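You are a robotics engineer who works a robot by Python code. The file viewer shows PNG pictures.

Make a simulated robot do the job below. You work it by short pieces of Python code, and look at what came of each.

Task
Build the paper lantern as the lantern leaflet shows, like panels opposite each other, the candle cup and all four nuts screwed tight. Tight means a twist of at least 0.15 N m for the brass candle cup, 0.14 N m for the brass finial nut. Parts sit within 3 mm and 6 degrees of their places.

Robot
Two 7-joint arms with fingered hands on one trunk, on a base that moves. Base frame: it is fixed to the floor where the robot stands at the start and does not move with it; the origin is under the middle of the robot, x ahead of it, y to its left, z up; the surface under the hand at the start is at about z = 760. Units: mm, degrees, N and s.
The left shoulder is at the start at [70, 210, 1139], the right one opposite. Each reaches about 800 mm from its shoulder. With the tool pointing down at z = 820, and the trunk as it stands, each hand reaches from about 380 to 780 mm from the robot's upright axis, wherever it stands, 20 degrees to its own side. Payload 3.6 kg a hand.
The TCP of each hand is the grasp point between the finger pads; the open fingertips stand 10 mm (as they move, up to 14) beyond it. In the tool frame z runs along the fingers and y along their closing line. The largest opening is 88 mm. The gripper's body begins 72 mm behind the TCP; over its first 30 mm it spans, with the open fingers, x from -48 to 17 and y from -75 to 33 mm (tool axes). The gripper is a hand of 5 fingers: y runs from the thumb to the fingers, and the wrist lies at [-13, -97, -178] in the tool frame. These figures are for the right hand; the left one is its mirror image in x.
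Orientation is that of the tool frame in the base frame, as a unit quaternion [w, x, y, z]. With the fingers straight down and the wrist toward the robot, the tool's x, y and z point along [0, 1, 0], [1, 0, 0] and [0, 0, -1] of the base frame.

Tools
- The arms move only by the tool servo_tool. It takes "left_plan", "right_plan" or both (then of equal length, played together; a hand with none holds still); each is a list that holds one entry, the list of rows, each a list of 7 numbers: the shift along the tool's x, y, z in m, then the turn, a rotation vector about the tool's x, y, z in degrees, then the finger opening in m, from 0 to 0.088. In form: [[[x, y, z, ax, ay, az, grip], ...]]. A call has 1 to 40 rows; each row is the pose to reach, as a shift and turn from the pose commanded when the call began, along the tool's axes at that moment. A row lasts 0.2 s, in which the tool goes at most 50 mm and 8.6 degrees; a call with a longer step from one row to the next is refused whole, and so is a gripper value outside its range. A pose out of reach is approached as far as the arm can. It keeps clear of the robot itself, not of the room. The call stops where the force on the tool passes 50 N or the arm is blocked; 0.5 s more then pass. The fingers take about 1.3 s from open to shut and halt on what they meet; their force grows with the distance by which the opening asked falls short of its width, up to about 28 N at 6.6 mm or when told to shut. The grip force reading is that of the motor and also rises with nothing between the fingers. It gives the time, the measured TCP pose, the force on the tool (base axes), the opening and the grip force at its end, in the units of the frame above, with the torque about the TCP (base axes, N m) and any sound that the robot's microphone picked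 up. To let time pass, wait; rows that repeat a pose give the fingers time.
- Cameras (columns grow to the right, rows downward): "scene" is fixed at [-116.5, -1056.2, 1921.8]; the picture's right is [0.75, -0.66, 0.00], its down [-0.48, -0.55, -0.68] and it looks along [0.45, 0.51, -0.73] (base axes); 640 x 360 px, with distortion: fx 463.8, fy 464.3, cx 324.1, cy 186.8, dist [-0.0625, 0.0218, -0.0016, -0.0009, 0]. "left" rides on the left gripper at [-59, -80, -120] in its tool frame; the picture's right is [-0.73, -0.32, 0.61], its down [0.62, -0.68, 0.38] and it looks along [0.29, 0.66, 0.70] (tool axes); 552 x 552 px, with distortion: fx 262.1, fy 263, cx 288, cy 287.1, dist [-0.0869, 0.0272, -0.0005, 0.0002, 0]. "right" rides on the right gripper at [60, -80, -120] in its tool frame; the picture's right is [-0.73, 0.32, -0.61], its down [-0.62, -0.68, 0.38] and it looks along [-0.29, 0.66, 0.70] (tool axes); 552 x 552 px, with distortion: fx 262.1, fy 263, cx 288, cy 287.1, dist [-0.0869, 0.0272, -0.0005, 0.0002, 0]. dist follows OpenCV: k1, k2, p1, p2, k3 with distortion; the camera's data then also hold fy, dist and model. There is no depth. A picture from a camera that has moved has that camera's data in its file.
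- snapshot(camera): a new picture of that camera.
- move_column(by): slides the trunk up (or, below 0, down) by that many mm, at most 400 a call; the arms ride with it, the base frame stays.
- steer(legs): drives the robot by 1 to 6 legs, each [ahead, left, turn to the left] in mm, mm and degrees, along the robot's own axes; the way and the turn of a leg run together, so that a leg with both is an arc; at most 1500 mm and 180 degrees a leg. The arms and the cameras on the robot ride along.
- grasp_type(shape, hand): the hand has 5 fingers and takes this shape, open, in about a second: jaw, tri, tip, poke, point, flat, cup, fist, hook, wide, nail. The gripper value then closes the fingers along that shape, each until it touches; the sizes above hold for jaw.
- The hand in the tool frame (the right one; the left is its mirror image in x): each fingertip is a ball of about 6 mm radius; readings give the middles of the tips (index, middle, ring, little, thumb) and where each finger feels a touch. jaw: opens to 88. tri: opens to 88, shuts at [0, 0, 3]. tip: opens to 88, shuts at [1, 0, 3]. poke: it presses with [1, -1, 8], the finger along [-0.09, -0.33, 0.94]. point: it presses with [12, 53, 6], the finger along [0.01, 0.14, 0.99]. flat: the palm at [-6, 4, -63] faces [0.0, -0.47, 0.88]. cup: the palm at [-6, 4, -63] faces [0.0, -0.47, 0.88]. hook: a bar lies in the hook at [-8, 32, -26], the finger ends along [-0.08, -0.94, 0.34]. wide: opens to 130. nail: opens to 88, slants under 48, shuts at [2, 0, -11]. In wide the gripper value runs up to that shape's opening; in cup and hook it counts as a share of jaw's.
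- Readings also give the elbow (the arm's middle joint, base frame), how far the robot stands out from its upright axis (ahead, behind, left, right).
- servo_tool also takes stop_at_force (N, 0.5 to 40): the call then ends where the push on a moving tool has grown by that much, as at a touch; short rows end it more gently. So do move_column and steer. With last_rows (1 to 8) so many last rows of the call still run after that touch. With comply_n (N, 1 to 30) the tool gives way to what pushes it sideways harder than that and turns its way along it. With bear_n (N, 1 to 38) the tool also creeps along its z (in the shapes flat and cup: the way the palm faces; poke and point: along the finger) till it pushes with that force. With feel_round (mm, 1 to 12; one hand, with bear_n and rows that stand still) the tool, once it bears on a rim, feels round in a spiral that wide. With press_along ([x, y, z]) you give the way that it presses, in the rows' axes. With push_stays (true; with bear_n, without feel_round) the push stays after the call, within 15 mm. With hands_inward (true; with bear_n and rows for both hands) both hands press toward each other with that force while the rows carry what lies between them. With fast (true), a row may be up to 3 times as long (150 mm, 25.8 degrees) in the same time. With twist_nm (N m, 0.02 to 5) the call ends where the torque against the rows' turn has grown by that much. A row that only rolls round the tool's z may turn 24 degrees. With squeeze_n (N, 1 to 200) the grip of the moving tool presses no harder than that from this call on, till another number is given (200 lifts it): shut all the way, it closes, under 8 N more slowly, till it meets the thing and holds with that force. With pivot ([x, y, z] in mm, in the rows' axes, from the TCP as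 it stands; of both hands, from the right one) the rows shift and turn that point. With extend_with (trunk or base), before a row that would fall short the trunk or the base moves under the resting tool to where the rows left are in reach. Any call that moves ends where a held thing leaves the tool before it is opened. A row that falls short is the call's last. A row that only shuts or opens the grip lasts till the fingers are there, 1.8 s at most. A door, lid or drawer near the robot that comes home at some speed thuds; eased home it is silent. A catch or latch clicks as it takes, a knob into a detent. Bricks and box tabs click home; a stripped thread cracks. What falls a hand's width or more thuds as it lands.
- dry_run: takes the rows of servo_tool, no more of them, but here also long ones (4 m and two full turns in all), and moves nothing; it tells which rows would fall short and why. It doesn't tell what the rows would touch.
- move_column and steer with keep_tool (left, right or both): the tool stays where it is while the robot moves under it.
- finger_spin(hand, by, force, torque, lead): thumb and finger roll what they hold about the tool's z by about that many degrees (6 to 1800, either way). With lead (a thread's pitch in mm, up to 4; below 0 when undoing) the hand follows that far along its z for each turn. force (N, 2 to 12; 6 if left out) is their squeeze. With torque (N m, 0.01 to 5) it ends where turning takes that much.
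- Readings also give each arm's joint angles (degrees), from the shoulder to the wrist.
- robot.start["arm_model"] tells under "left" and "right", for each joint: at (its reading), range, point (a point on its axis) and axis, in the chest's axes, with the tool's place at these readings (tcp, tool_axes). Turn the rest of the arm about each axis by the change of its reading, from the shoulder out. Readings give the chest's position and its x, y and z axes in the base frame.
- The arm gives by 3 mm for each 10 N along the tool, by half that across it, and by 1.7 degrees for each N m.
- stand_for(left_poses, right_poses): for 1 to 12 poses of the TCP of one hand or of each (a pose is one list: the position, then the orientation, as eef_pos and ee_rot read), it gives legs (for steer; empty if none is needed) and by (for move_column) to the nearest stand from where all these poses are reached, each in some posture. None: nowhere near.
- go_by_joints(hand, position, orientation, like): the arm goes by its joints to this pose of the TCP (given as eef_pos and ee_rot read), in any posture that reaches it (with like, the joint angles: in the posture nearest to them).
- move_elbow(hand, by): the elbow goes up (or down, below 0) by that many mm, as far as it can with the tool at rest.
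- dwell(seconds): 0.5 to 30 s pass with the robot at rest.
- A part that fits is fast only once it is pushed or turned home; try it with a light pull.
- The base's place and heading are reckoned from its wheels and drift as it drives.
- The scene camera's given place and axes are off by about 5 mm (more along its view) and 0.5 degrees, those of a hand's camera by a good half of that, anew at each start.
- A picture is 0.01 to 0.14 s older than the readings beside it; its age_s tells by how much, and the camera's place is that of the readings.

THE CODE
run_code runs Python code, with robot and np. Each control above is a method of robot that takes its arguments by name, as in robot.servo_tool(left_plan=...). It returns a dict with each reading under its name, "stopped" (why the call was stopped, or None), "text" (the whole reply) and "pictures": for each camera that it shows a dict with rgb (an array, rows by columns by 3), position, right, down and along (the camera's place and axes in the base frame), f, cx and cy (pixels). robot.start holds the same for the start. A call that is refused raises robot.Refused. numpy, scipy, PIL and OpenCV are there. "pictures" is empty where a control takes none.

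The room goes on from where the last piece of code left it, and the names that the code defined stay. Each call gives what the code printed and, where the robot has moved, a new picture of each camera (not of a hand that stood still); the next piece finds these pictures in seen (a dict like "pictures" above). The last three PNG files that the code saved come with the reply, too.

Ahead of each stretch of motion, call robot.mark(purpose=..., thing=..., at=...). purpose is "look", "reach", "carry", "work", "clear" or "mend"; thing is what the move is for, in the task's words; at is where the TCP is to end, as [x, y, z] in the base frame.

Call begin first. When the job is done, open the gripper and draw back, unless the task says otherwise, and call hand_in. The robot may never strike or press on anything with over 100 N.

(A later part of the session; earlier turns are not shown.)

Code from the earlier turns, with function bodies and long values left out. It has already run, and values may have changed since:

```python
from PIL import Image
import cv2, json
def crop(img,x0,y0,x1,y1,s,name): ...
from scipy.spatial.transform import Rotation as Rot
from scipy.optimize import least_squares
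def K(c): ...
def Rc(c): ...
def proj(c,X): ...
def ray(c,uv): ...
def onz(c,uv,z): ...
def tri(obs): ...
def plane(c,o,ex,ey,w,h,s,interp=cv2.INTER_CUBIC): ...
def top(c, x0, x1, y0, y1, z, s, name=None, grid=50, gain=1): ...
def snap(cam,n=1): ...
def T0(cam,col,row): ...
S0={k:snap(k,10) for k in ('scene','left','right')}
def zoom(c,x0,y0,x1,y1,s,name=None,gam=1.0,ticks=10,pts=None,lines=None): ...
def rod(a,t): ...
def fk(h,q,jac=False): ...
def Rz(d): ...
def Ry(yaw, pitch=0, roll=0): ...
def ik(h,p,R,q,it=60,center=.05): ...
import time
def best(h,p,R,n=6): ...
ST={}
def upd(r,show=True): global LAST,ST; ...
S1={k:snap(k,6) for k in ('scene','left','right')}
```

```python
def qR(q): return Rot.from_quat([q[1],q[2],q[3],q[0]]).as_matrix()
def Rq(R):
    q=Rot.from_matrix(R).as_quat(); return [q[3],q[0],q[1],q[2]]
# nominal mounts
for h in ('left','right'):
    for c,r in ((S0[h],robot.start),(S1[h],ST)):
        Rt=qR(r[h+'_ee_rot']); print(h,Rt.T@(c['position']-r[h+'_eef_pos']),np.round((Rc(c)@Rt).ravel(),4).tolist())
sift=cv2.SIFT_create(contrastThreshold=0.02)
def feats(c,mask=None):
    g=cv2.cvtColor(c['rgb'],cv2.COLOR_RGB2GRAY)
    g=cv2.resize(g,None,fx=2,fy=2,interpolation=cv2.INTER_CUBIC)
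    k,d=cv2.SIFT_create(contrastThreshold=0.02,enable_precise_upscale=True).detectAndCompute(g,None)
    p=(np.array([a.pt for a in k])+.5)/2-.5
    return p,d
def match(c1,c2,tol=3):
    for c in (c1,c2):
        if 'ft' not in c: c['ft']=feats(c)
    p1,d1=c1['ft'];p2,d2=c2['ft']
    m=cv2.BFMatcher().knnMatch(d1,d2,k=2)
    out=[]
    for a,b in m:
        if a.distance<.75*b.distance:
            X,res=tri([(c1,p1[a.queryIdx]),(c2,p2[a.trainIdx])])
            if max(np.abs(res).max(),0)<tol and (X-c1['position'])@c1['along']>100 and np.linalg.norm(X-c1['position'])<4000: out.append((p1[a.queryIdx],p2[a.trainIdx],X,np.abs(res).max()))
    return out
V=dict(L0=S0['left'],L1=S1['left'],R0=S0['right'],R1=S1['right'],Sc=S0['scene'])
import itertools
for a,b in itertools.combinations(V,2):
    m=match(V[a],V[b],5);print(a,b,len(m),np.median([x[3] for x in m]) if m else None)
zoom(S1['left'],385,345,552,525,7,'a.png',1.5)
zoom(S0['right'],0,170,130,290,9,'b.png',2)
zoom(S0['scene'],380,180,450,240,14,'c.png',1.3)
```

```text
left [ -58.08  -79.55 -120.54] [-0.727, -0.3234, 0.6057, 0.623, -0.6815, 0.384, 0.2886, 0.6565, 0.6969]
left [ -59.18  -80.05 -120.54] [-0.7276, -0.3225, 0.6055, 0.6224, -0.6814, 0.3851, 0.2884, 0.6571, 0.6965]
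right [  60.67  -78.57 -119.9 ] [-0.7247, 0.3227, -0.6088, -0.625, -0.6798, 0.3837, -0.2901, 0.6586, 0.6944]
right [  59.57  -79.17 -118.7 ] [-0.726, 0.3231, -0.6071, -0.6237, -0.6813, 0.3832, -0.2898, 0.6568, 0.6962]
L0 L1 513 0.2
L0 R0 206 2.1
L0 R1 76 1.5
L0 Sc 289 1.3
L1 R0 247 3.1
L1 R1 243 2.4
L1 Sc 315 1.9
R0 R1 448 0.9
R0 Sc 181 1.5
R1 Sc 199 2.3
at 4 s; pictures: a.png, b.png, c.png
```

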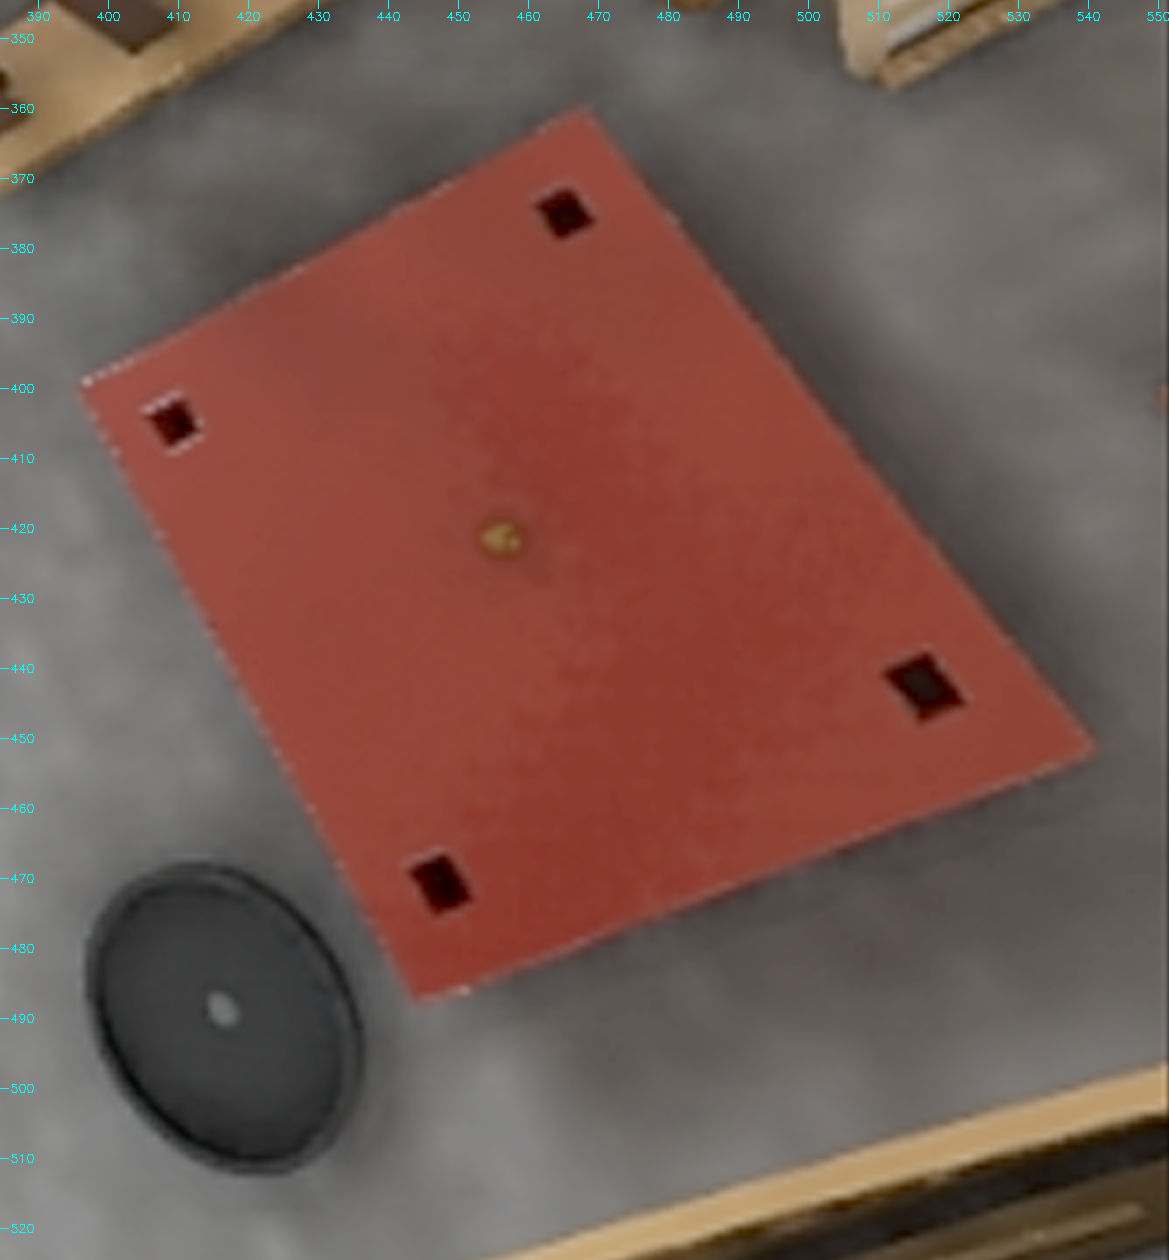

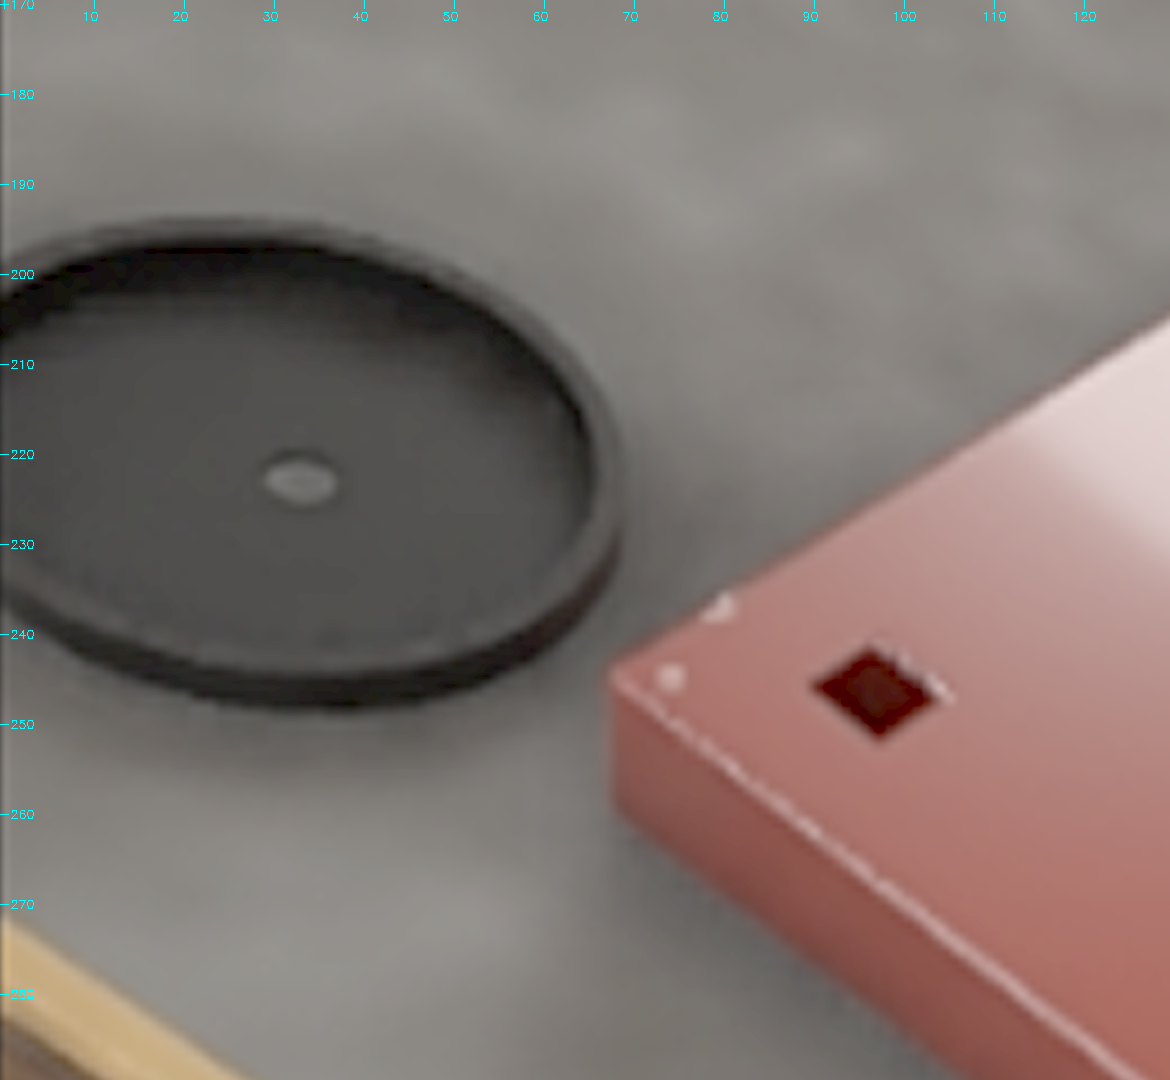

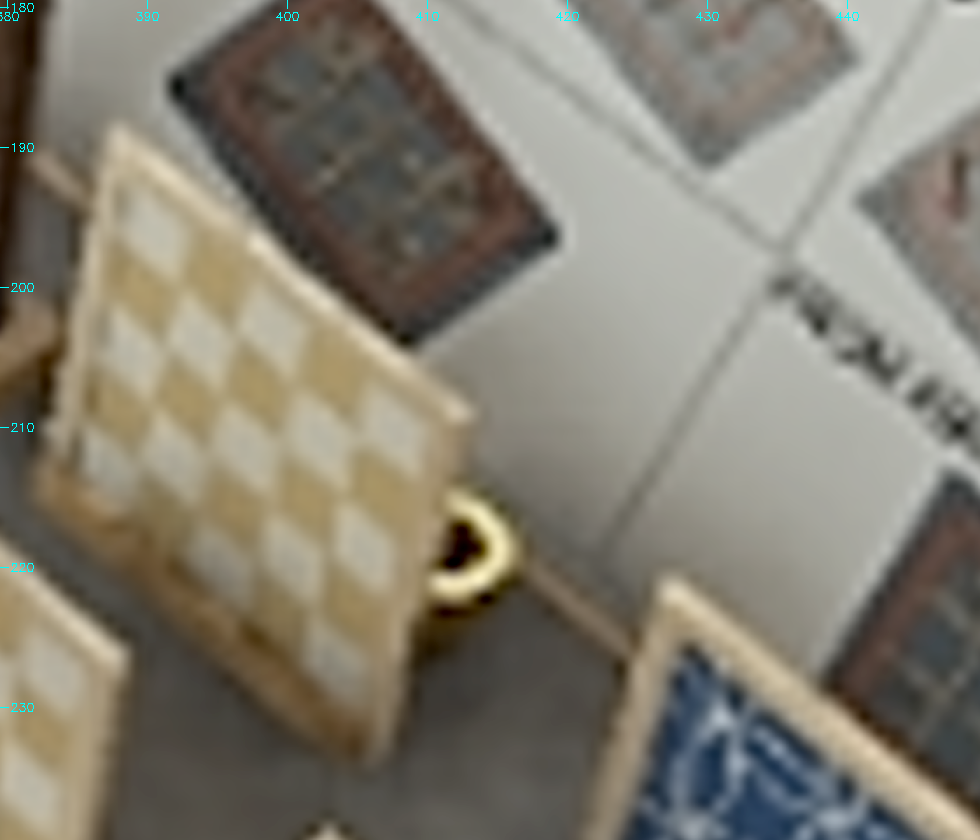

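```python
MN={'left':(np.array([-58.9,-79.9,-120.3]),np.array([[-0.7273,-0.323,0.6056],[0.6227,-0.6814,0.3845],[0.2885,0.6568,0.6967]])),
    'right':(np.array([60,-79.6,-119.7]),np.array([[-0.7254,0.3229,-0.608],[-0.6243,-0.6806,0.3834],[-0.29,0.6577,0.6953]]))}
for h in MN:
    u,s,vt=np.linalg.svd(MN[h][1]);MN[h]=(MN[h][0],u@vt)
CAL={'left':np.zeros(6),'right':np.zeros(6),'scene':np.zeros(6),'stand0':np.zeros(6)}
VIEWS={}
def addview(name,c,cam,stand=1,use=True):
    c=dict(c);c['cam']=cam;c['stand']=stand;c['raw']=(np.array(c['position'],float),Rc(c));c['d']=np.zeros(6);c['name']=name;c['use']=use
    VIEWS[name]=c;setpose(c);return c
def rv(v): return Rot.from_rotvec(np.radians(v)).as_matrix()
def campose(c,cal,d):
    C,R=c['raw'];m=cal[c['cam']]
    C=C+R.T@m[:3];R=rv(m[3:])@R
    if c['cam']!='scene':
        C=C+d[:3];R=R@rv(d[3:]).T
        if c['stand']!=1:
            s=cal['stand%d'%c['stand']];Q=rv(s[3:]);C=Q@C+s[:3];R=R@Q.T
    return C,R
def setpose(c):
    C,R=campose(c,CAL,c['d']);c['position']=C;c['right'],c['down'],c['along']=R
MATCH={}
HANDMASK={}
def norm_uv(c,uv): return cv2.undistortPointsIter(np.array(uv,float).reshape(-1,1,2),K(c),np.array(c['dist'],float),None,None,(3,50,1e-9)).reshape(-1,2)
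def match2(c1,c2,tol):
    for c in (c1,c2):
        if 'ft' not in c: c['ft']=feats(c)
    p1,d1=c1['ft'];p2,d2=c2['ft']
    m=cv2.BFMatcher().knnMatch(d1,d2,k=2)
    I=np.array([(a.queryIdx,a.trainIdx) for a,b in m if a.distance<.72*b.distance]).reshape(-1,2)
    if not len(I):return I
    a=ray(c1,p1[I[:,0]]);b=ray(c2,p2[I[:,1]]);t=c2['position']-c1['position']
    n=np.cross(a,b);nn=np.linalg.norm(n,axis=1)+1e-9
    s1=np.einsum('ij,ij->i',np.cross(t,b),n)/nn**2;s2=np.einsum('ij,ij->i',np.cross(t,a),n)/nn**2
    gap=np.abs(n@t)/nn
    err=gap/(s1/c1['f']+s2/c2['f'])
    ok=(s1>60)&(s2>60)&(s1<5000)&(err<tol)
    if c1['cam']==c2['cam']: ok&=np.linalg.norm(p1[I[:,0]]-p2[I[:,1]],axis=1)>3
    return I[ok]
MAN=[]  # manual tracks: list of [(view,uv),...]
def BA(tol=4,sig=(.3,.05),maxt=1500,names=None,verbose=True):
    names=names or [n for n in VIEWS if VIEWS[n]['use']]
    par={}
    def find(x):
        while par.setdefault(x,x)!=x: par[x]=par[par[x]];x=par[x]
        return x
    for a,b in itertools.combinations(names,2):
        if np.linalg.norm(VIEWS[a]['position']-VIEWS[b]['position'])<15: continue
        if (a,b) not in MATCH: MATCH[a,b]=match2(VIEWS[a],VIEWS[b],tol)
        for i,j in MATCH[a,b]:
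            par[find((a,tuple(np.round(VIEWS[a]['ft'][0][i],2))))]=find((b,tuple(np.round(VIEWS[b]['ft'][0][j],2))))
    tr={}
    for x in list(par): tr.setdefault(find(x),[]).append(x)
    tr=[t for t in tr.values() if len({v for v,_ in t})==len(t)]
    tr.sort(key=lambda t:-len(t));tr=tr[:maxt]
    nman=0
    for t in MAN:
        t=[(v,tuple(uv)) for v,uv in t if v in names]
        if len(t)>1: tr.append(t);nman+=1
    vi=np.array([names.index(v) for t in tr for v,_ in t]);ti=np.array([k for k,t in enumerate(tr) for _ in t]);uv=np.array([u for t in tr for _,u in t])
    xy=np.zeros_like(uv);ff=np.zeros(len(uv))
    for k,n in enumerate(names):
        if (vi==k).any(): xy[vi==k]=norm_uv(VIEWS[n],uv[vi==k]);ff[vi==k]=VIEWS[n]['f']
    dc=np.c_[xy,np.ones(len(xy))];dc/=np.linalg.norm(dc,axis=1)[:,None]
    keys=list(CAL);ps={'left':[2.5]*3+[.3]*3,'right':[2.5]*3+[.3]*3,'scene':[5,5,8,.5,.5,.5]}
    sg=np.r_[np.concatenate([ps.get(k,[4,4,.3,.03,.03,.4]) for k in keys]),np.tile([sig[0]]*3+[sig[1]]*3,len(names))]
    x=np.r_[np.concatenate([CAL[k] for k in keys]),np.concatenate([VIEWS[n]['d'] for n in names])]
    nk=6*len(keys);T=len(tr)
    W=np.ones(len(uv));dist=np.full(len(uv),600.)
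    def res(x,ret=False):
        cal={k:x[6*i:6*i+6] for i,k in enumerate(keys)}
        PC=[campose(VIEWS[n],cal,x[nk+6*i:nk+6*i+6]) for i,n in enumerate(names)]
        C=np.array([p[0] for p in PC])[vi];R=np.array([p[1] for p in PC])[vi]
        d=np.einsum('nji,nj->ni',R,dc)
        M=(np.eye(3)-d[:,:,None]*d[:,None,:])*((W*ff/dist)**2)[:,None,None]
        A=np.stack([np.bincount(ti,M[:,i,j],T) for i in range(3) for j in range(3)],1).reshape(T,3,3)
        Mb=np.einsum('nij,nj->ni',M,C);b=np.stack([np.bincount(ti,Mb[:,i],T) for i in range(3)],1)
        X=np.linalg.solve(A+1e-10*np.eye(3),b[...,None])[...,0]
        y=np.einsum('nij,nj->ni',R,X[ti]-C);dd=np.linalg.norm(y,axis=1)
        r=(y/dd[:,None]-dc)*ff[:,None]
        if ret:return r,dd,X
        return np.r_[(r*W[:,None]).ravel()/.35,x/sg]
    for it in range(7):
        r,dist,X=res(x,True);r,dist,X=res(x,True)
        e=np.linalg.norm(r,axis=1);cc=[3,1.5,.8,.5,.4,.35,.35][it] if not getattr(BA,'warm',0) else [1.5,.8,.5,.4,.35,.35,.35][it]
        W=1/(1+(e/cc)**2)**(.5 if it<3 else .8)
        r0=res(x);J=np.stack([(res(x+np.eye(len(x))[i]*sg[i]*.01)-r0)/.01 for i in range(len(x))],1)
        H=J.T@J;x=x-np.linalg.solve(H,J.T@r0)*sg
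    sd=np.sqrt(np.diag(np.linalg.inv(H)))*sg
    for i,k in enumerate(keys):
        CAL[k]=x[6*i:6*i+6]
        if verbose:print(k,CAL[k],'+-',sd[6*i:6*i+6])
    for i,n in enumerate(names):
        VIEWS[n]['d']=x[nk+6*i:nk+6*i+6]
        if verbose:print(n,(vi==i).sum(),np.round(np.median(e[vi==i]),2),VIEWS[n]['d'])
    for c in VIEWS.values():setpose(c)
    return X,tr,e,ti
for n,c,cam,s in [('L0',S0['left'],'left',0),('R0',S0['right'],'right',0),('L1',S1['left'],'left',1),('R1',S1['right'],'right',1),('Sc',S0['scene'],'scene',1)]: addview(n,c,cam,s)
t0=time.time();X,tr,e,ti=BA(5);print(time.time()-t0)
m=(X[:,0]>380)&(X[:,0]<700)&(X[:,1]<100)&(X[:,1]>-760)&(X[:,2]>750)&(X[:,2]<800)
print(np.sort(X[m,2]))
```

```text
left [-0.35  2.35  0.88  0.04  0.36 -0.14] +- [2.01 1.81 1.81 0.16 0.15 0.16]
right [ 1.99 -0.1  -1.02  0.08  0.08 -0.43] +- [1.78 1.87 1.79 0.18 0.15 0.15]
scene [ 5.    2.11  4.31  0.17 -0.04 -0.28] +- [2.93 2.9  5.29 0.14 0.15 0.17]
stand0 [-0.61 -4.14 -0.16  0.01 -0.01 -0.03] +- [1.01 1.56 0.29 0.03 0.03 0.05]
L0 660 0.06 [-0.09 -0.1  -0.08 -0.05 -0.06  0.02]
R0 588 0.05 [ 0.09  0.08 -0.08  0.02  0.01 -0.02]
L1 725 0.07 [ 0.08  0.13  0.06  0.06  0.05 -0.02]
R1 549 0.05 [-0.09 -0.09  0.11 -0.01 -0.01  0.01]
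Sc 543 0.08 [0. 0. 0. 0. 0. 0.]
10.156413793563843
[771.07 774.39 775.59 776.23 782.99 786.59 790.74 798.05 798.26]
at 4 s; pictures: none, as the robot has not moved
```

```python
from scipy.ndimage import map_coordinates, gaussian_filter1d
def seg(a,b,n=8,m=.1):
    a=np.array(a,float);b=np.array(b,float);t=np.linspace(m,1-m,n)[:,None];d=(b-a)/np.linalg.norm(b-a)
    return np.c_[a+t*(b-a),np.tile(d,(n,1))]
def circ(c,r,a0=0,a1=360,n=36,R=np.eye(3)):
    a=np.radians(np.linspace(a0,a1,n,endpoint=(a1-a0)<360))
    return np.c_[np.array(c)+r*np.c_[np.cos(a),np.sin(a),0*a]@R.T,np.c_[-np.sin(a),np.cos(a),0*a]@R.T]
def sq(c,hx,hy,R,n=8,m=.1,sides=(0,1,2,3)):
    P=[np.array(c)+R@[a*hx,b*hy,0] for a,b in((-1,-1),(1,-1),(1,1),(-1,1))]
    return np.vstack([seg(P[i],P[(i+1)%4],n,m) for i in sides])
def findedge(c,E,rad,gam=1.6):
    if 'lin' not in c: c['lin']=255*(c['rgb']/255.)**(1/gam)
    p=proj(c,E[:,:3]);t=proj(c,E[:,:3]+.2*E[:,3:6])-p;t/=np.linalg.norm(t,axis=1)[:,None]+1e-9;n=np.c_[-t[:,1],t[:,0]]
    s=np.arange(-rad-1.5,rad+1.51,.25)
    prof=0
    for o in (-.7,0,.7):
        q=p[:,None]+s[None,:,None]*n[:,None]+o*t[:,None]
        prof=prof+np.stack([map_coordinates(c['lin'][...,k],[q[...,1],q[...,0]],order=1,mode='nearest') for k in range(3)],-1)/3
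    g=np.linalg.norm(gaussian_filter1d(prof,2.2,axis=1,order=1),axis=2)*4
    gw=g*np.exp(-.5*(s/(rad*1.1))**2);gw[:,np.abs(s)>rad]=0
    loc=np.zeros_like(g,bool);loc[:,1:-1]=(g[:,1:-1]>=g[:,2:])&(g[:,1:-1]>=g[:,:-2]);gw[~loc]=0
    i=np.clip(gw.argmax(1),1,len(s)-2);k=np.arange(len(i))
    a,b,cc=g[k,i-1],g[k,i],g[k,i+1];off=s[i]+.25*np.clip(.5*(a-cc)/(a-2*b+cc-1e-9),-1,1)
    H,Wd=c['rgb'].shape[:2]
    w=np.clip((b-2)/6,0,1)*(gw.max(1)>0)*(p[:,0]>2)&1 if False else np.clip((b-2)/6,0,1)*(gw.max(1)>0)*(p[:,0]>2)*(p[:,0]<Wd-3)*(p[:,1]>2)*(p[:,1]<H-3)
    return p+off[:,None]*n,n,w
def efit(model,x0,sg,views,rads=(4,2.5,1.5,1.5),show=None,pad=12,gam=1.5,verbose=True,maxw=1300):
    x=np.array(x0,float);x0=x.copy();sg=np.array(sg,float);fr=sg>0
    for rad in rads:
        obs=[findedge(c,model(x,c),rad) for c in views]
        def f(y):
            xx=x.copy();xx[fr]=y
            return np.concatenate([((proj(c,model(xx,c)[:,:3])-q)*n).sum(1)*w for c,(q,n,w) in zip(views,obs)]+[.3*(y-x0[fr])/sg[fr]])
        nn=sum(len(o[2]) for o in obs)
        def loss(z):
            cs=(max(.3,rad/5))**2
            r=np.array([cs*np.log1p(z/cs),1/(1+z/cs),-1/cs/(1+z/cs)**2]);r[0,nn:]=z[nn:];r[1,nn:]=1;r[2,nn:]=0;return r
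        s=least_squares(f,x[fr],loss=loss,diff_step=None,x_scale=sg[fr]);x[fr]=s.x
    r=f(x[fr])[:nn];w=np.concatenate([o[2] for o in obs])
    sd=np.zeros(len(x));sd[fr]=np.sqrt(np.diag(np.linalg.pinv(s.jac.T@s.jac)))*.3
    if verbose: print('fit',x,'sd',sd,'med res %.2f'%np.median(np.abs(r[w>.5])),'n',int((w>.5).sum()),'/',len(w))
    if show: showm(model,x,views,show,pad,gam,maxw)
    return x
def showm(model,x,views,name,pad=12,gam=1.5,maxw=1300):
    ims=[];nv=len(views);cols=1 if nv==1 else 2;size=min(maxw//cols,1000)
    for c in views:
        p=proj(c,model(x,c)[:,:3]);H,Wd=c['rgb'].shape[:2];pc=np.clip(p,0,[Wd,H]);lo=pc.min(0)-pad;hi=pc.max(0)+pad;m=(lo+hi)/2;L=int((hi-lo).max());x0,y0=np.round(m-L/2).astype(int);s=size/L
        im=zoom(c,x0,y0,x0+L,y0+L,s,None,gam,ticks=10 if L<150 else 20 if L<300 else 50)
        for q in p: cv2.circle(im,(int(((q[0]-x0+.5)*s-.5)*16),int(((q[1]-y0+.5)*s-.5)*16)),20,(0,255,0),-1,cv2.LINE_AA,4)
        ims.append(cv2.resize(im,(size,size)))
    while len(ims)%cols: ims.append(ims[0]*0)
    Image.fromarray(np.vstack([np.hstack(ims[i:i+cols]) for i in range(0,len(ims),cols)])).save(name)
def mbase(x,c):
    R=Rz(x[3]);o=np.array(x[:3])
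    return np.vstack([sq(o,x[4],x[4],R,14,.06)]+[sq(o+R@[a*x[5],b*x[5],0],x[6],x[6],R,3,.28) for a in(-1,1) for b in(-1,1)])
W_=VIEWS
for n,o in dict(FL=[('L1',(409.2,404.6)),('R0',(163,201))],FR=[('L1',(465.3,375)),('R0',(224.3,255.3))],NL=[('L1',(447.4,470.7)),('R0',(96.9,246.6))],NR=[('L1',(516.5,442.7)),('R0',(177.2,310.2))],dish=[('L1',(416.2,488.7)),('R0',(32.9,222.5))]).items(): print(n,tri([(W_[a],b) for a,b in o]))
BASE=efit(mbase,[491,-334,812,-2,78,58,5.5],[5,5,5,2,3,3,1],[W_[n] for n in('L1','R0','R1','Sc')],show='a.png')
def mdish(x,c):
    a=np.degrees(np.arctan2(c['position'][1]-x[1],c['position'][0]-x[0]))
    return np.vstack([circ([x[0],x[1],x[2]+x[4]],x[3],a+100,a+260,16),circ(x[:3],x[3],a-70,a+70,16),circ([x[0],x[1],x[2]+x[4]],x[3]-2.5,a+120,a+240,10)])
DISH=efit(mdish,[430,-202,776,34,8],[5,5,5,3,3],[W_[n] for n in('L1','R0','L0')]+[addview('Sc1',S1['scene'],'scene',use=False)],show='b.png',gam=2)
```

```text
FL (array([ 553.42, -279.29,  811.55]), [array([ 0.2, -0.1]), array([-0.2, -0.2])])
FR (array([ 547.72, -395.34,  811.92]), [array([ 0., -0.]), array([-0., -0.])])
NL (array([ 436.91, -274.79,  811.31]), [array([ 0.1, -0.1]), array([-0.3, -0.2])])
NR (array([ 431.87, -390.66,  811.53]), [array([ 0.3, -0.1]), array([-0.3, -0.2])])
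dish (array([ 430.62, -198.81,  775.71]), [array([ 0., -0.]), array([-0.1, -0. ])])
fit [ 492.16 -335.13  812.29   -2.3    77.81   57.91    4.98] sd [0.08 0.09 0.18 0.05 0.08 0.07 0.06] med res 0.21 n 348 / 416
fit [ 430.29 -199.19  774.94   34.01    9.35] sd [0.11 0.13 0.54 0.11 0.61] med res 0.16 n 135 / 168
at 4 s; pictures: a.png, b.png
```

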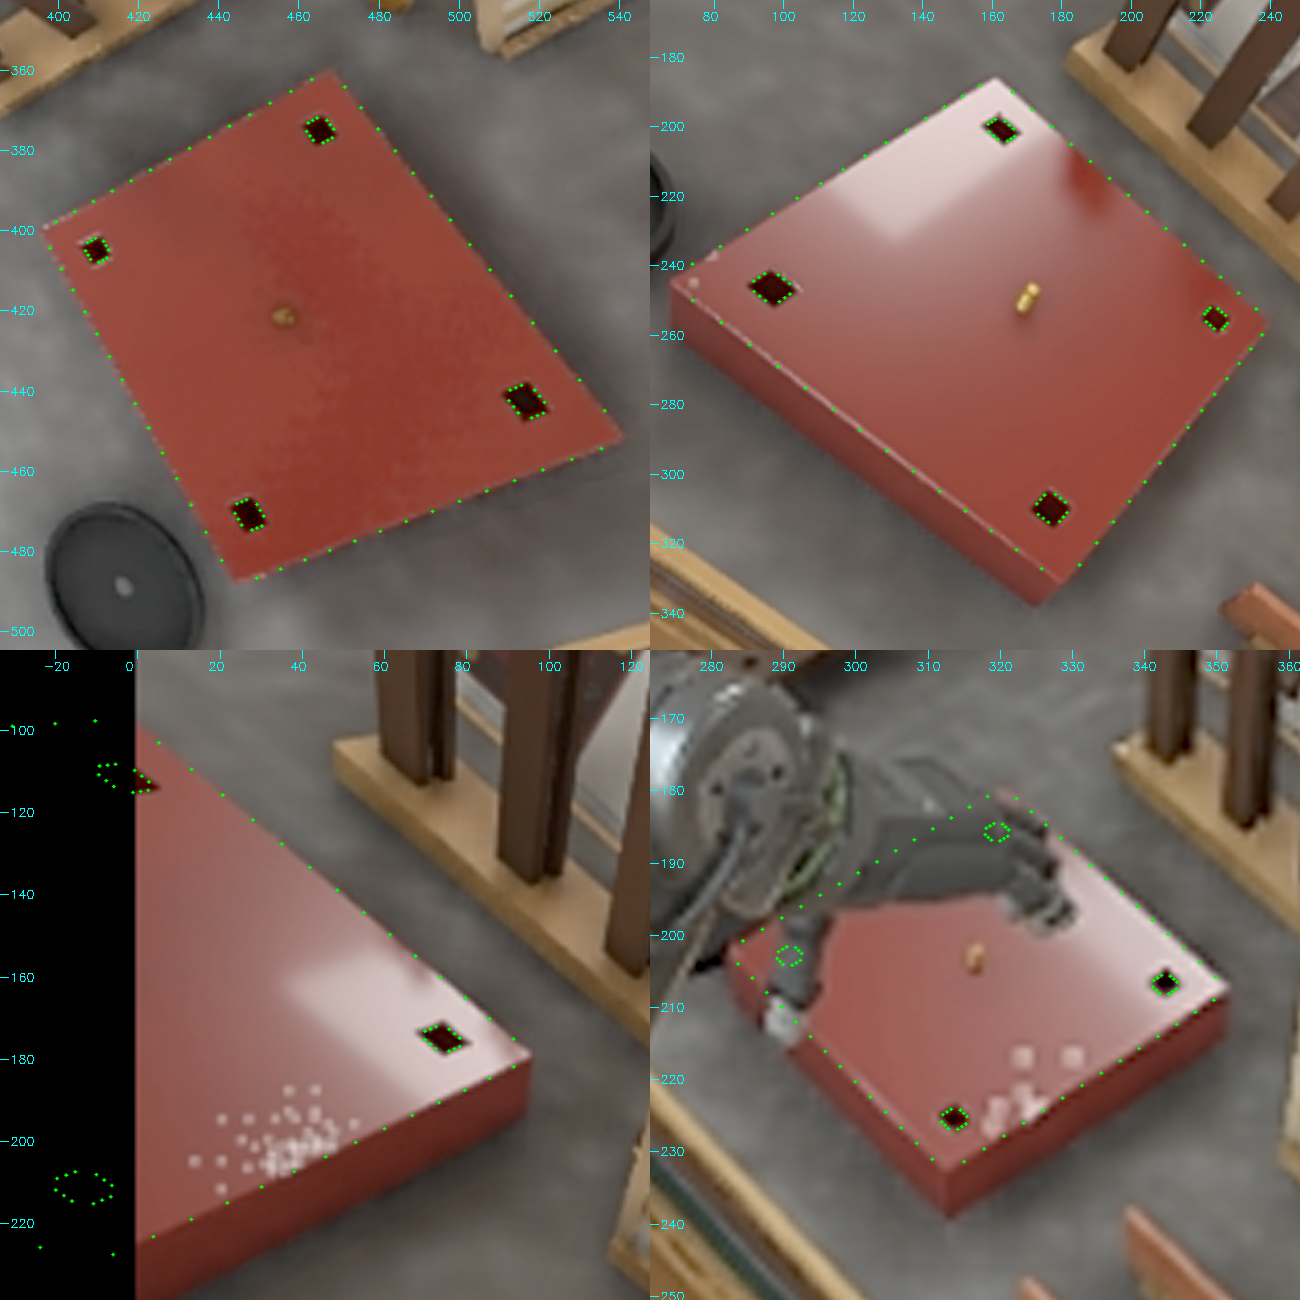

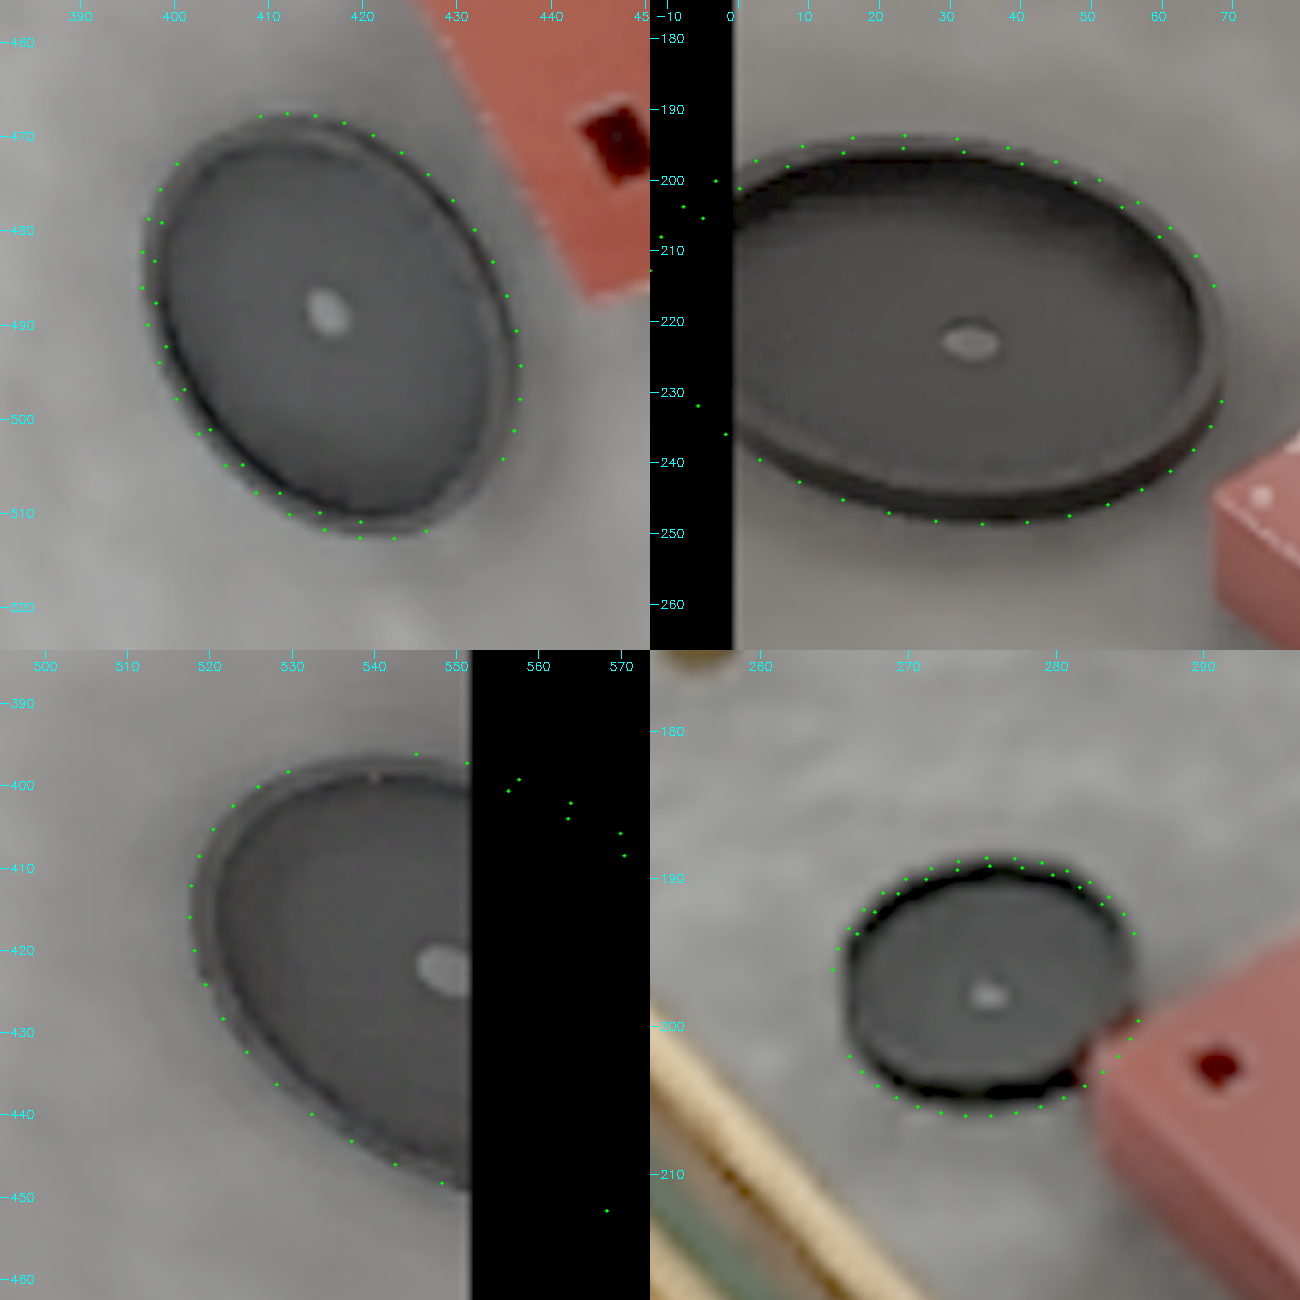

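```python
from scipy.spatial.transform import Slerp
GR={'left':88.,'right':88.}
CMD={}
def meas(h): return np.array(ST[h+'_eef_pos'],float),qR(ST[h+'_ee_rot'])
def campose_tool(c):
    C,R=c['raw'];t,M=MN[c['cam']];Rt=R.T@M
    return C-Rt@t,Rt
def tool_of(c):
    p,Rt=campose_tool(c);return p+c['d'][:3],rv(c['d'][3:])@Rt
for h in GR: CMD[h]=campose_tool(VIEWS[h[0].upper()+'1'])
def path(h,wps,v=42,w=7.5,blend=True,grip=None,start=None,ease=True):
    # wps: list of (pos,R[,grip]); returns world poses per row
    p0,Rr0=start or CMD[h];P=[np.array(p0,float)];Q=[Rr0];G=[GR[h]]
    for a in wps:
        P.append(np.array(a[0],float));Q.append(a[1] if len(a)>1 and a[1] is not None else Q[-1]);G.append(a[2] if len(a)>2 else G[-1])
    L=[max(np.linalg.norm(P[i+1]-P[i])/v,np.degrees(Rot.from_matrix(Q[i+1]@Q[i].T).magnitude())/w,1e-3) for i in range(len(P)-1)]
    S=np.r_[0,np.cumsum(L)];T=S[-1]
    if ease and T>2.5:
        n=int(np.ceil(T+1.3));sp=np.ones(n);sp[0]=sp[-1]=.45;sp[-2]=.8
    else: n=max(1,int(np.ceil(T-1e-6)));sp=np.ones(n)
    s=np.clip(np.cumsum(sp)/sp.sum()*T,0,T);s[-1]=T
    sl=Slerp(S,Rot.from_matrix(Q));P=np.array(P)
    return [(np.array([np.interp(x,S,P[:,k]) for k in range(3)]),sl(x).as_matrix(),float(np.interp(x,S,G))) for x in s]
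def torows(h,ps):
    p0,Rr0=CMD[h]
    return [list(map(float,np.r_[Rr0.T@(p-p0)/1000,Rot.from_matrix(Rr0.T@R).as_rotvec(degrees=True),g/1000])) for p,R,g in ps]
def brief(hs=('left','right')):
    if isinstance(hs,str):hs=[hs]
    print('t',ST['time_s'],'stopped:',LAST.get('stopped'),{k:v for k,v in LAST.items() if 'sound' in k or 'heard' in k})
    for h in hs:
        p,R=meas(h);e=Rot.from_matrix(R@CMD[h][1].T).as_rotvec(degrees=True)
        print(h,'pos',p,'dcmd',p-CMD[h][0],'drot',e,'F',ST[h+'_wrist_force'],'M',ST[h+'_moment'],'w',ST[h+'_width'],'gf',ST[h+'_gripper_force'],'\n   q',ST[h+'_joint angles'],'elbow',ST[h+'_elbow'])
    known=('time_s','left_eef','right_eef','left_ee_','right_ee_','left_wrist_force:','right_wrist_force:','left_moment:','right_moment:','left_width','right_width','left_gripper_f','right_gripper_f','left_shape','right_shape','left_fingertips','right_fingertips','left_joint','right_joint','left_elbow','right_elbow','trunk travel','robot x','stands out','chest')
    for l in LAST['text'].split('\n'):
        if not l.startswith(known): print('  |',l)
def run(plans,hold=0,quiet=False,**kw):
    n=max(len(p) for p in plans.values())+hold
    plans={h:p+[p[-1]]*(n-len(p)) for h,p in plans.items()}
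    for i in range(0,n,40):
        part={h:p[i:i+40] for h,p in plans.items()}
        r=upd(robot.servo_tool(**{h+'_plan':[torows(h,p)] for h,p in part.items()},**kw),False)
        for h,p in part.items():
            GR[h]=p[-1][2]
            CMD[h]=(p[-1][0],p[-1][1])
            if r['stopped'] or any(k in kw for k in('bear_n','comply_n')): 
                print('  cmd was',p[-1][0]);CMD[h]=(meas(h)[0],p[-1][1] if 'comply_n' not in kw and np.degrees(Rot.from_matrix(meas(h)[1]@p[-1][1].T).magnitude())<1.5 else meas(h)[1])
        if r['stopped']:break
    if not quiet: brief(list(plans))
    return r
def move(h,wps,v=42,w=7.5,hold=0,ease=True,quiet=False,**kw): return run({h:path(h,wps,v,w,ease=ease)},hold,quiet,**kw)
def dry(h,wps,v=42,w=7.5):
    ps=path(h,wps,v,w)
    if len(ps)>40: ps=[ps[int(round(i))] for i in np.linspace(0,len(ps)-1,40)]
    r=robot.dry_run(**{h+'_plan':[torows(h,ps)]});print(len(ps),r['text']);return r
def grip(h,g,n=1,**kw): return run({h:[(CMD[h][0],CMD[h][1],g)]*n},**kw)
def look(name,h,n=4,use=True):
    c=addview(name,snap(h,n),h,STAND,use);return c
STAND=1
dry('left',[([430.3,-199.1,850],Ry(-10))])
print(best('left',np.array([430.3,-199.1,800])-ST['chest position'],Ry(-10),10))
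print(best('left',np.array([492,-335,830])-ST['chest position'],Ry(-10),10))
```

```text
13 every row is in reach
left fingertips at the last pose, as now bent (base frame): [[476.0, -212.0, 849.0], [479.0, -199.0, 848.0], [482.0, -185.0, 851.0], [482.0, -172.0, 867.0], [379.0, -190.0, 850.0]]
(np.float64(6.378346320684216), array([ -5.34,  -1.86, -24.1 , 114.87, -11.89, -74.62,  11.99]), array([  66.31,  190.09, -307.49]))
(np.float64(14.83046181085868), array([  77.43,    4.41, -113.42,   90.17,   35.78,  -66.17,   98.15]), array([366.01, 209.24, -77.83]))
at 4 s; pictures: scene
```

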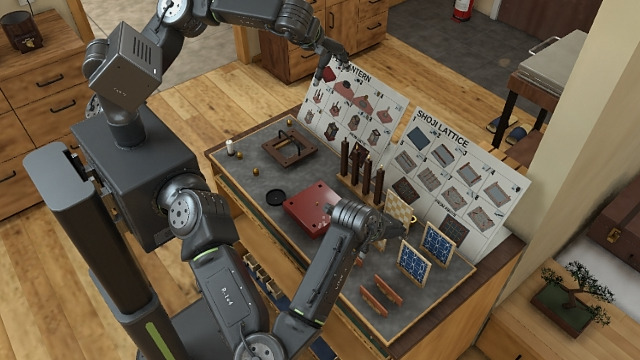

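```python
robot.mark(purpose='reach',thing='drip dish',at=[430,-199,786])
upd(robot.grasp_type(shape='tri',hand='left'),False);print(ST['left_fingertips'],ST['left_width'])
move('left',[([430.3,-199.1,830],Ry(-20),84)])
print(ST['left_fingertips'])
c=look('L2','left')
showm(mdish,DISH,[c],'a.png',pad=80)
```

```text
[[-7.1, 49.3, 2.2], [6.8, 50.0, 3.2], [20.3, -5.8, -43.5], [30.1, -8.1, -45.2], [0.3, -50.0, 0.8]] 86.3
t 8.9 stopped: None {}
left pos [ 427.3 -199.8  831.5] dcmd [-3.  -0.7  1.5] drot [0.09 0.07 0.21] F [0.3, 0.1, -0.1] M [-0.03, 0.04, 0.01] w 79.3 gf 0.1 
   q [85.8, 29.1, -127.3, 120.7, -159.3, 60.2, -77.2] elbow [356.8, 89.8, 1169.5]
  | left joints allow a turn about the tool's z of: [60.0, -360.0]
[[-7.2, 48.3, 2.6], [7.5, 48.2, 2.8], [21.4, -5.8, -45.3], [29.4, -7.2, -52.5], [-0.2, -47.8, 2.2]]
at 9 s; pictures: scene, left, a.png
```

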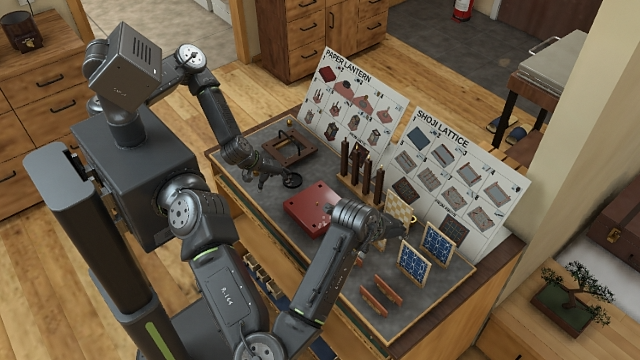

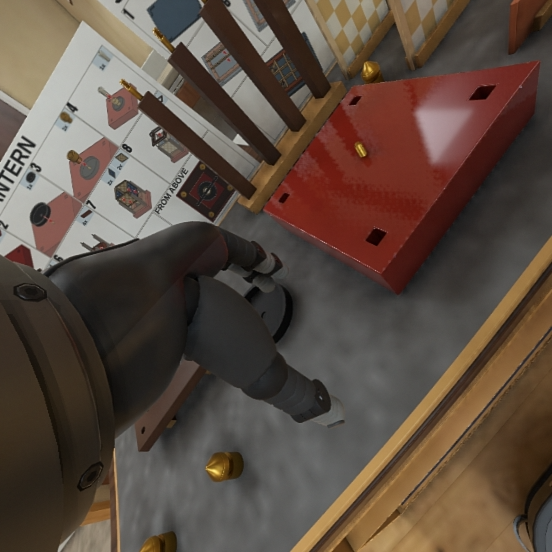

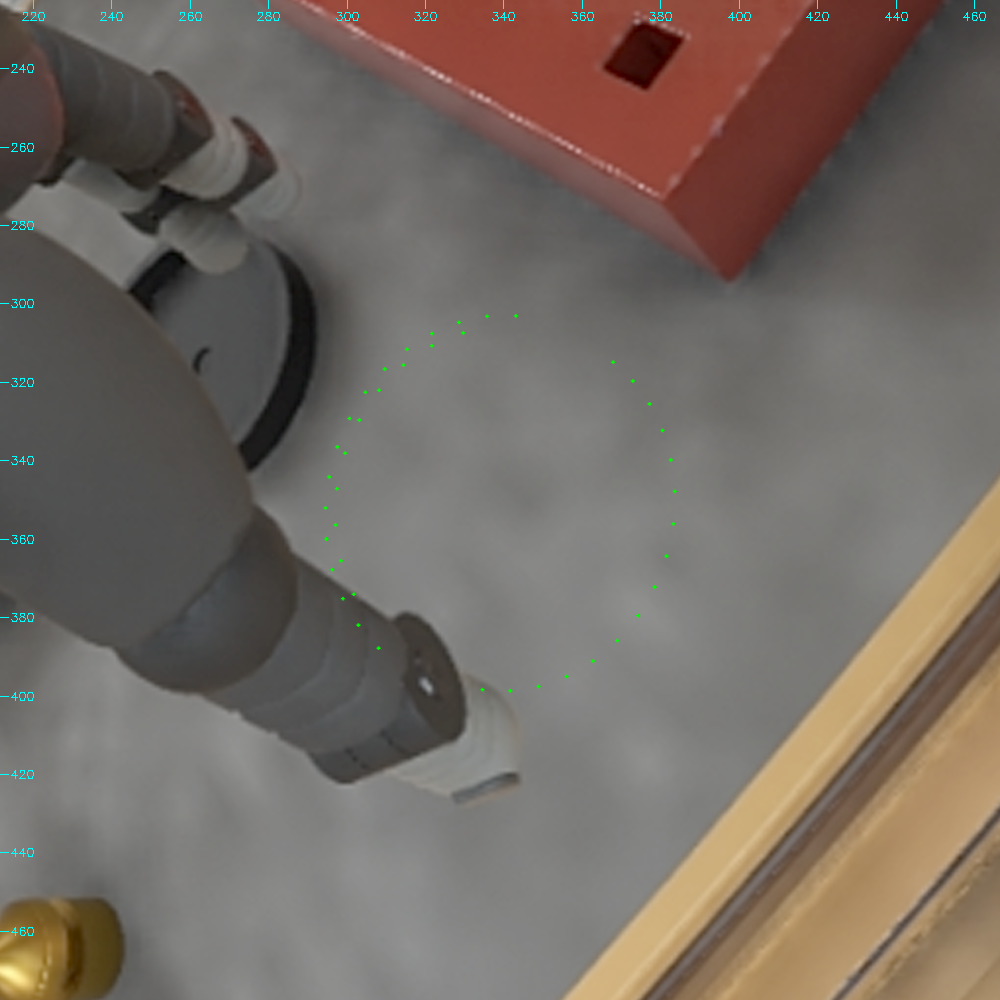

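```python
print(LAST['text'])
s2=addview('Sc2',snap('scene',6),'scene',use=False)
zoom(s2,230,140,340,220,12,'a.png',1.6)
c=look('L2','left',6)
zoom(c,190,220,330,360,9,'b.png',1.8)
d=np.abs(s2['rgb'].astype(int)-S1['scene']['rgb']).max(2).astype(np.uint8)
Image.fromarray(np.clip(d[100:360,180:540].astype(int)*4,0,255).astype(np.uint8)).resize((1080,780)).save('c.png')
print(campose_tool(c))
```

```text
time_s: 8.9
left_eef_pos: [427.3, -199.8, 831.5]
left_ee_rot: [-0.001, 0.818, 0.575, 0.0]
left_wrist_force: [0.3, 0.1, -0.1]
left_moment: [-0.03, 0.04, 0.01]
left_width: 79.3
left_gripper_force: 0.1
left_shape: tri
left_fingertips: [[-7.2, 48.3, 2.6], [7.5, 48.2, 2.8], [21.4, -5.8, -45.3], [29.4, -7.2, -52.5], [-0.2, -47.8, 2.2]]
left_joint angles: [85.8, 29.1, -127.3, 120.7, -159.3, 60.2, -77.2]
left_elbow: [356.8, 89.8, 1169.5]
right_eef_pos: [374.5, -684.5, 1076.0]
right_ee_rot: [-0.001, 0.707, 0.707, 0.0]
right_wrist_force: [-0.1, -0.4, 0.8]
right_moment: [-0.02, 0.02, 0.0]
right_width: 87.4
right_gripper_force: 0.1
right_shape: jaw
right_fingertips: [[5.4, 48.6, 1.8], [-9.3, 49.6, 3.6], [-22.7, 49.8, 0.1], [-36.5, 47.7, -16.6], [0.0, -50.0, 0.6]]
right_joint angles: [-43.5, 66.1, 66.5, 128.7, 77.6, -80.9, 16.5]
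right_elbow: [16.9, -749.2, 1126.5]
left joints allow a turn about the tool's z of: [60.0, -360.0]
trunk travel left (down, up): [-745.0, 195.0]
robot x, y, heading: [6.4, -252.1, 0.1]
stands out: [483.0, 267.0, 411.0, 567.0]
chest position: [10.8, -250.7, 1206.8]
chest axes: [[1.0, 0.0002, -0.0018], [-0.0002, 1.0, 0.0012], [0.0018, -0.0012, 1.0]]
(array([ 426.93, -200.29,  831.37]), array([[ 0.34,  0.94,  0.  ],
       [ 0.94, -0.34,  0.  ],
       [ 0.  , -0.  , -1.  ]]))
at 9 s; pictures: a.png, b.png, c.png
```

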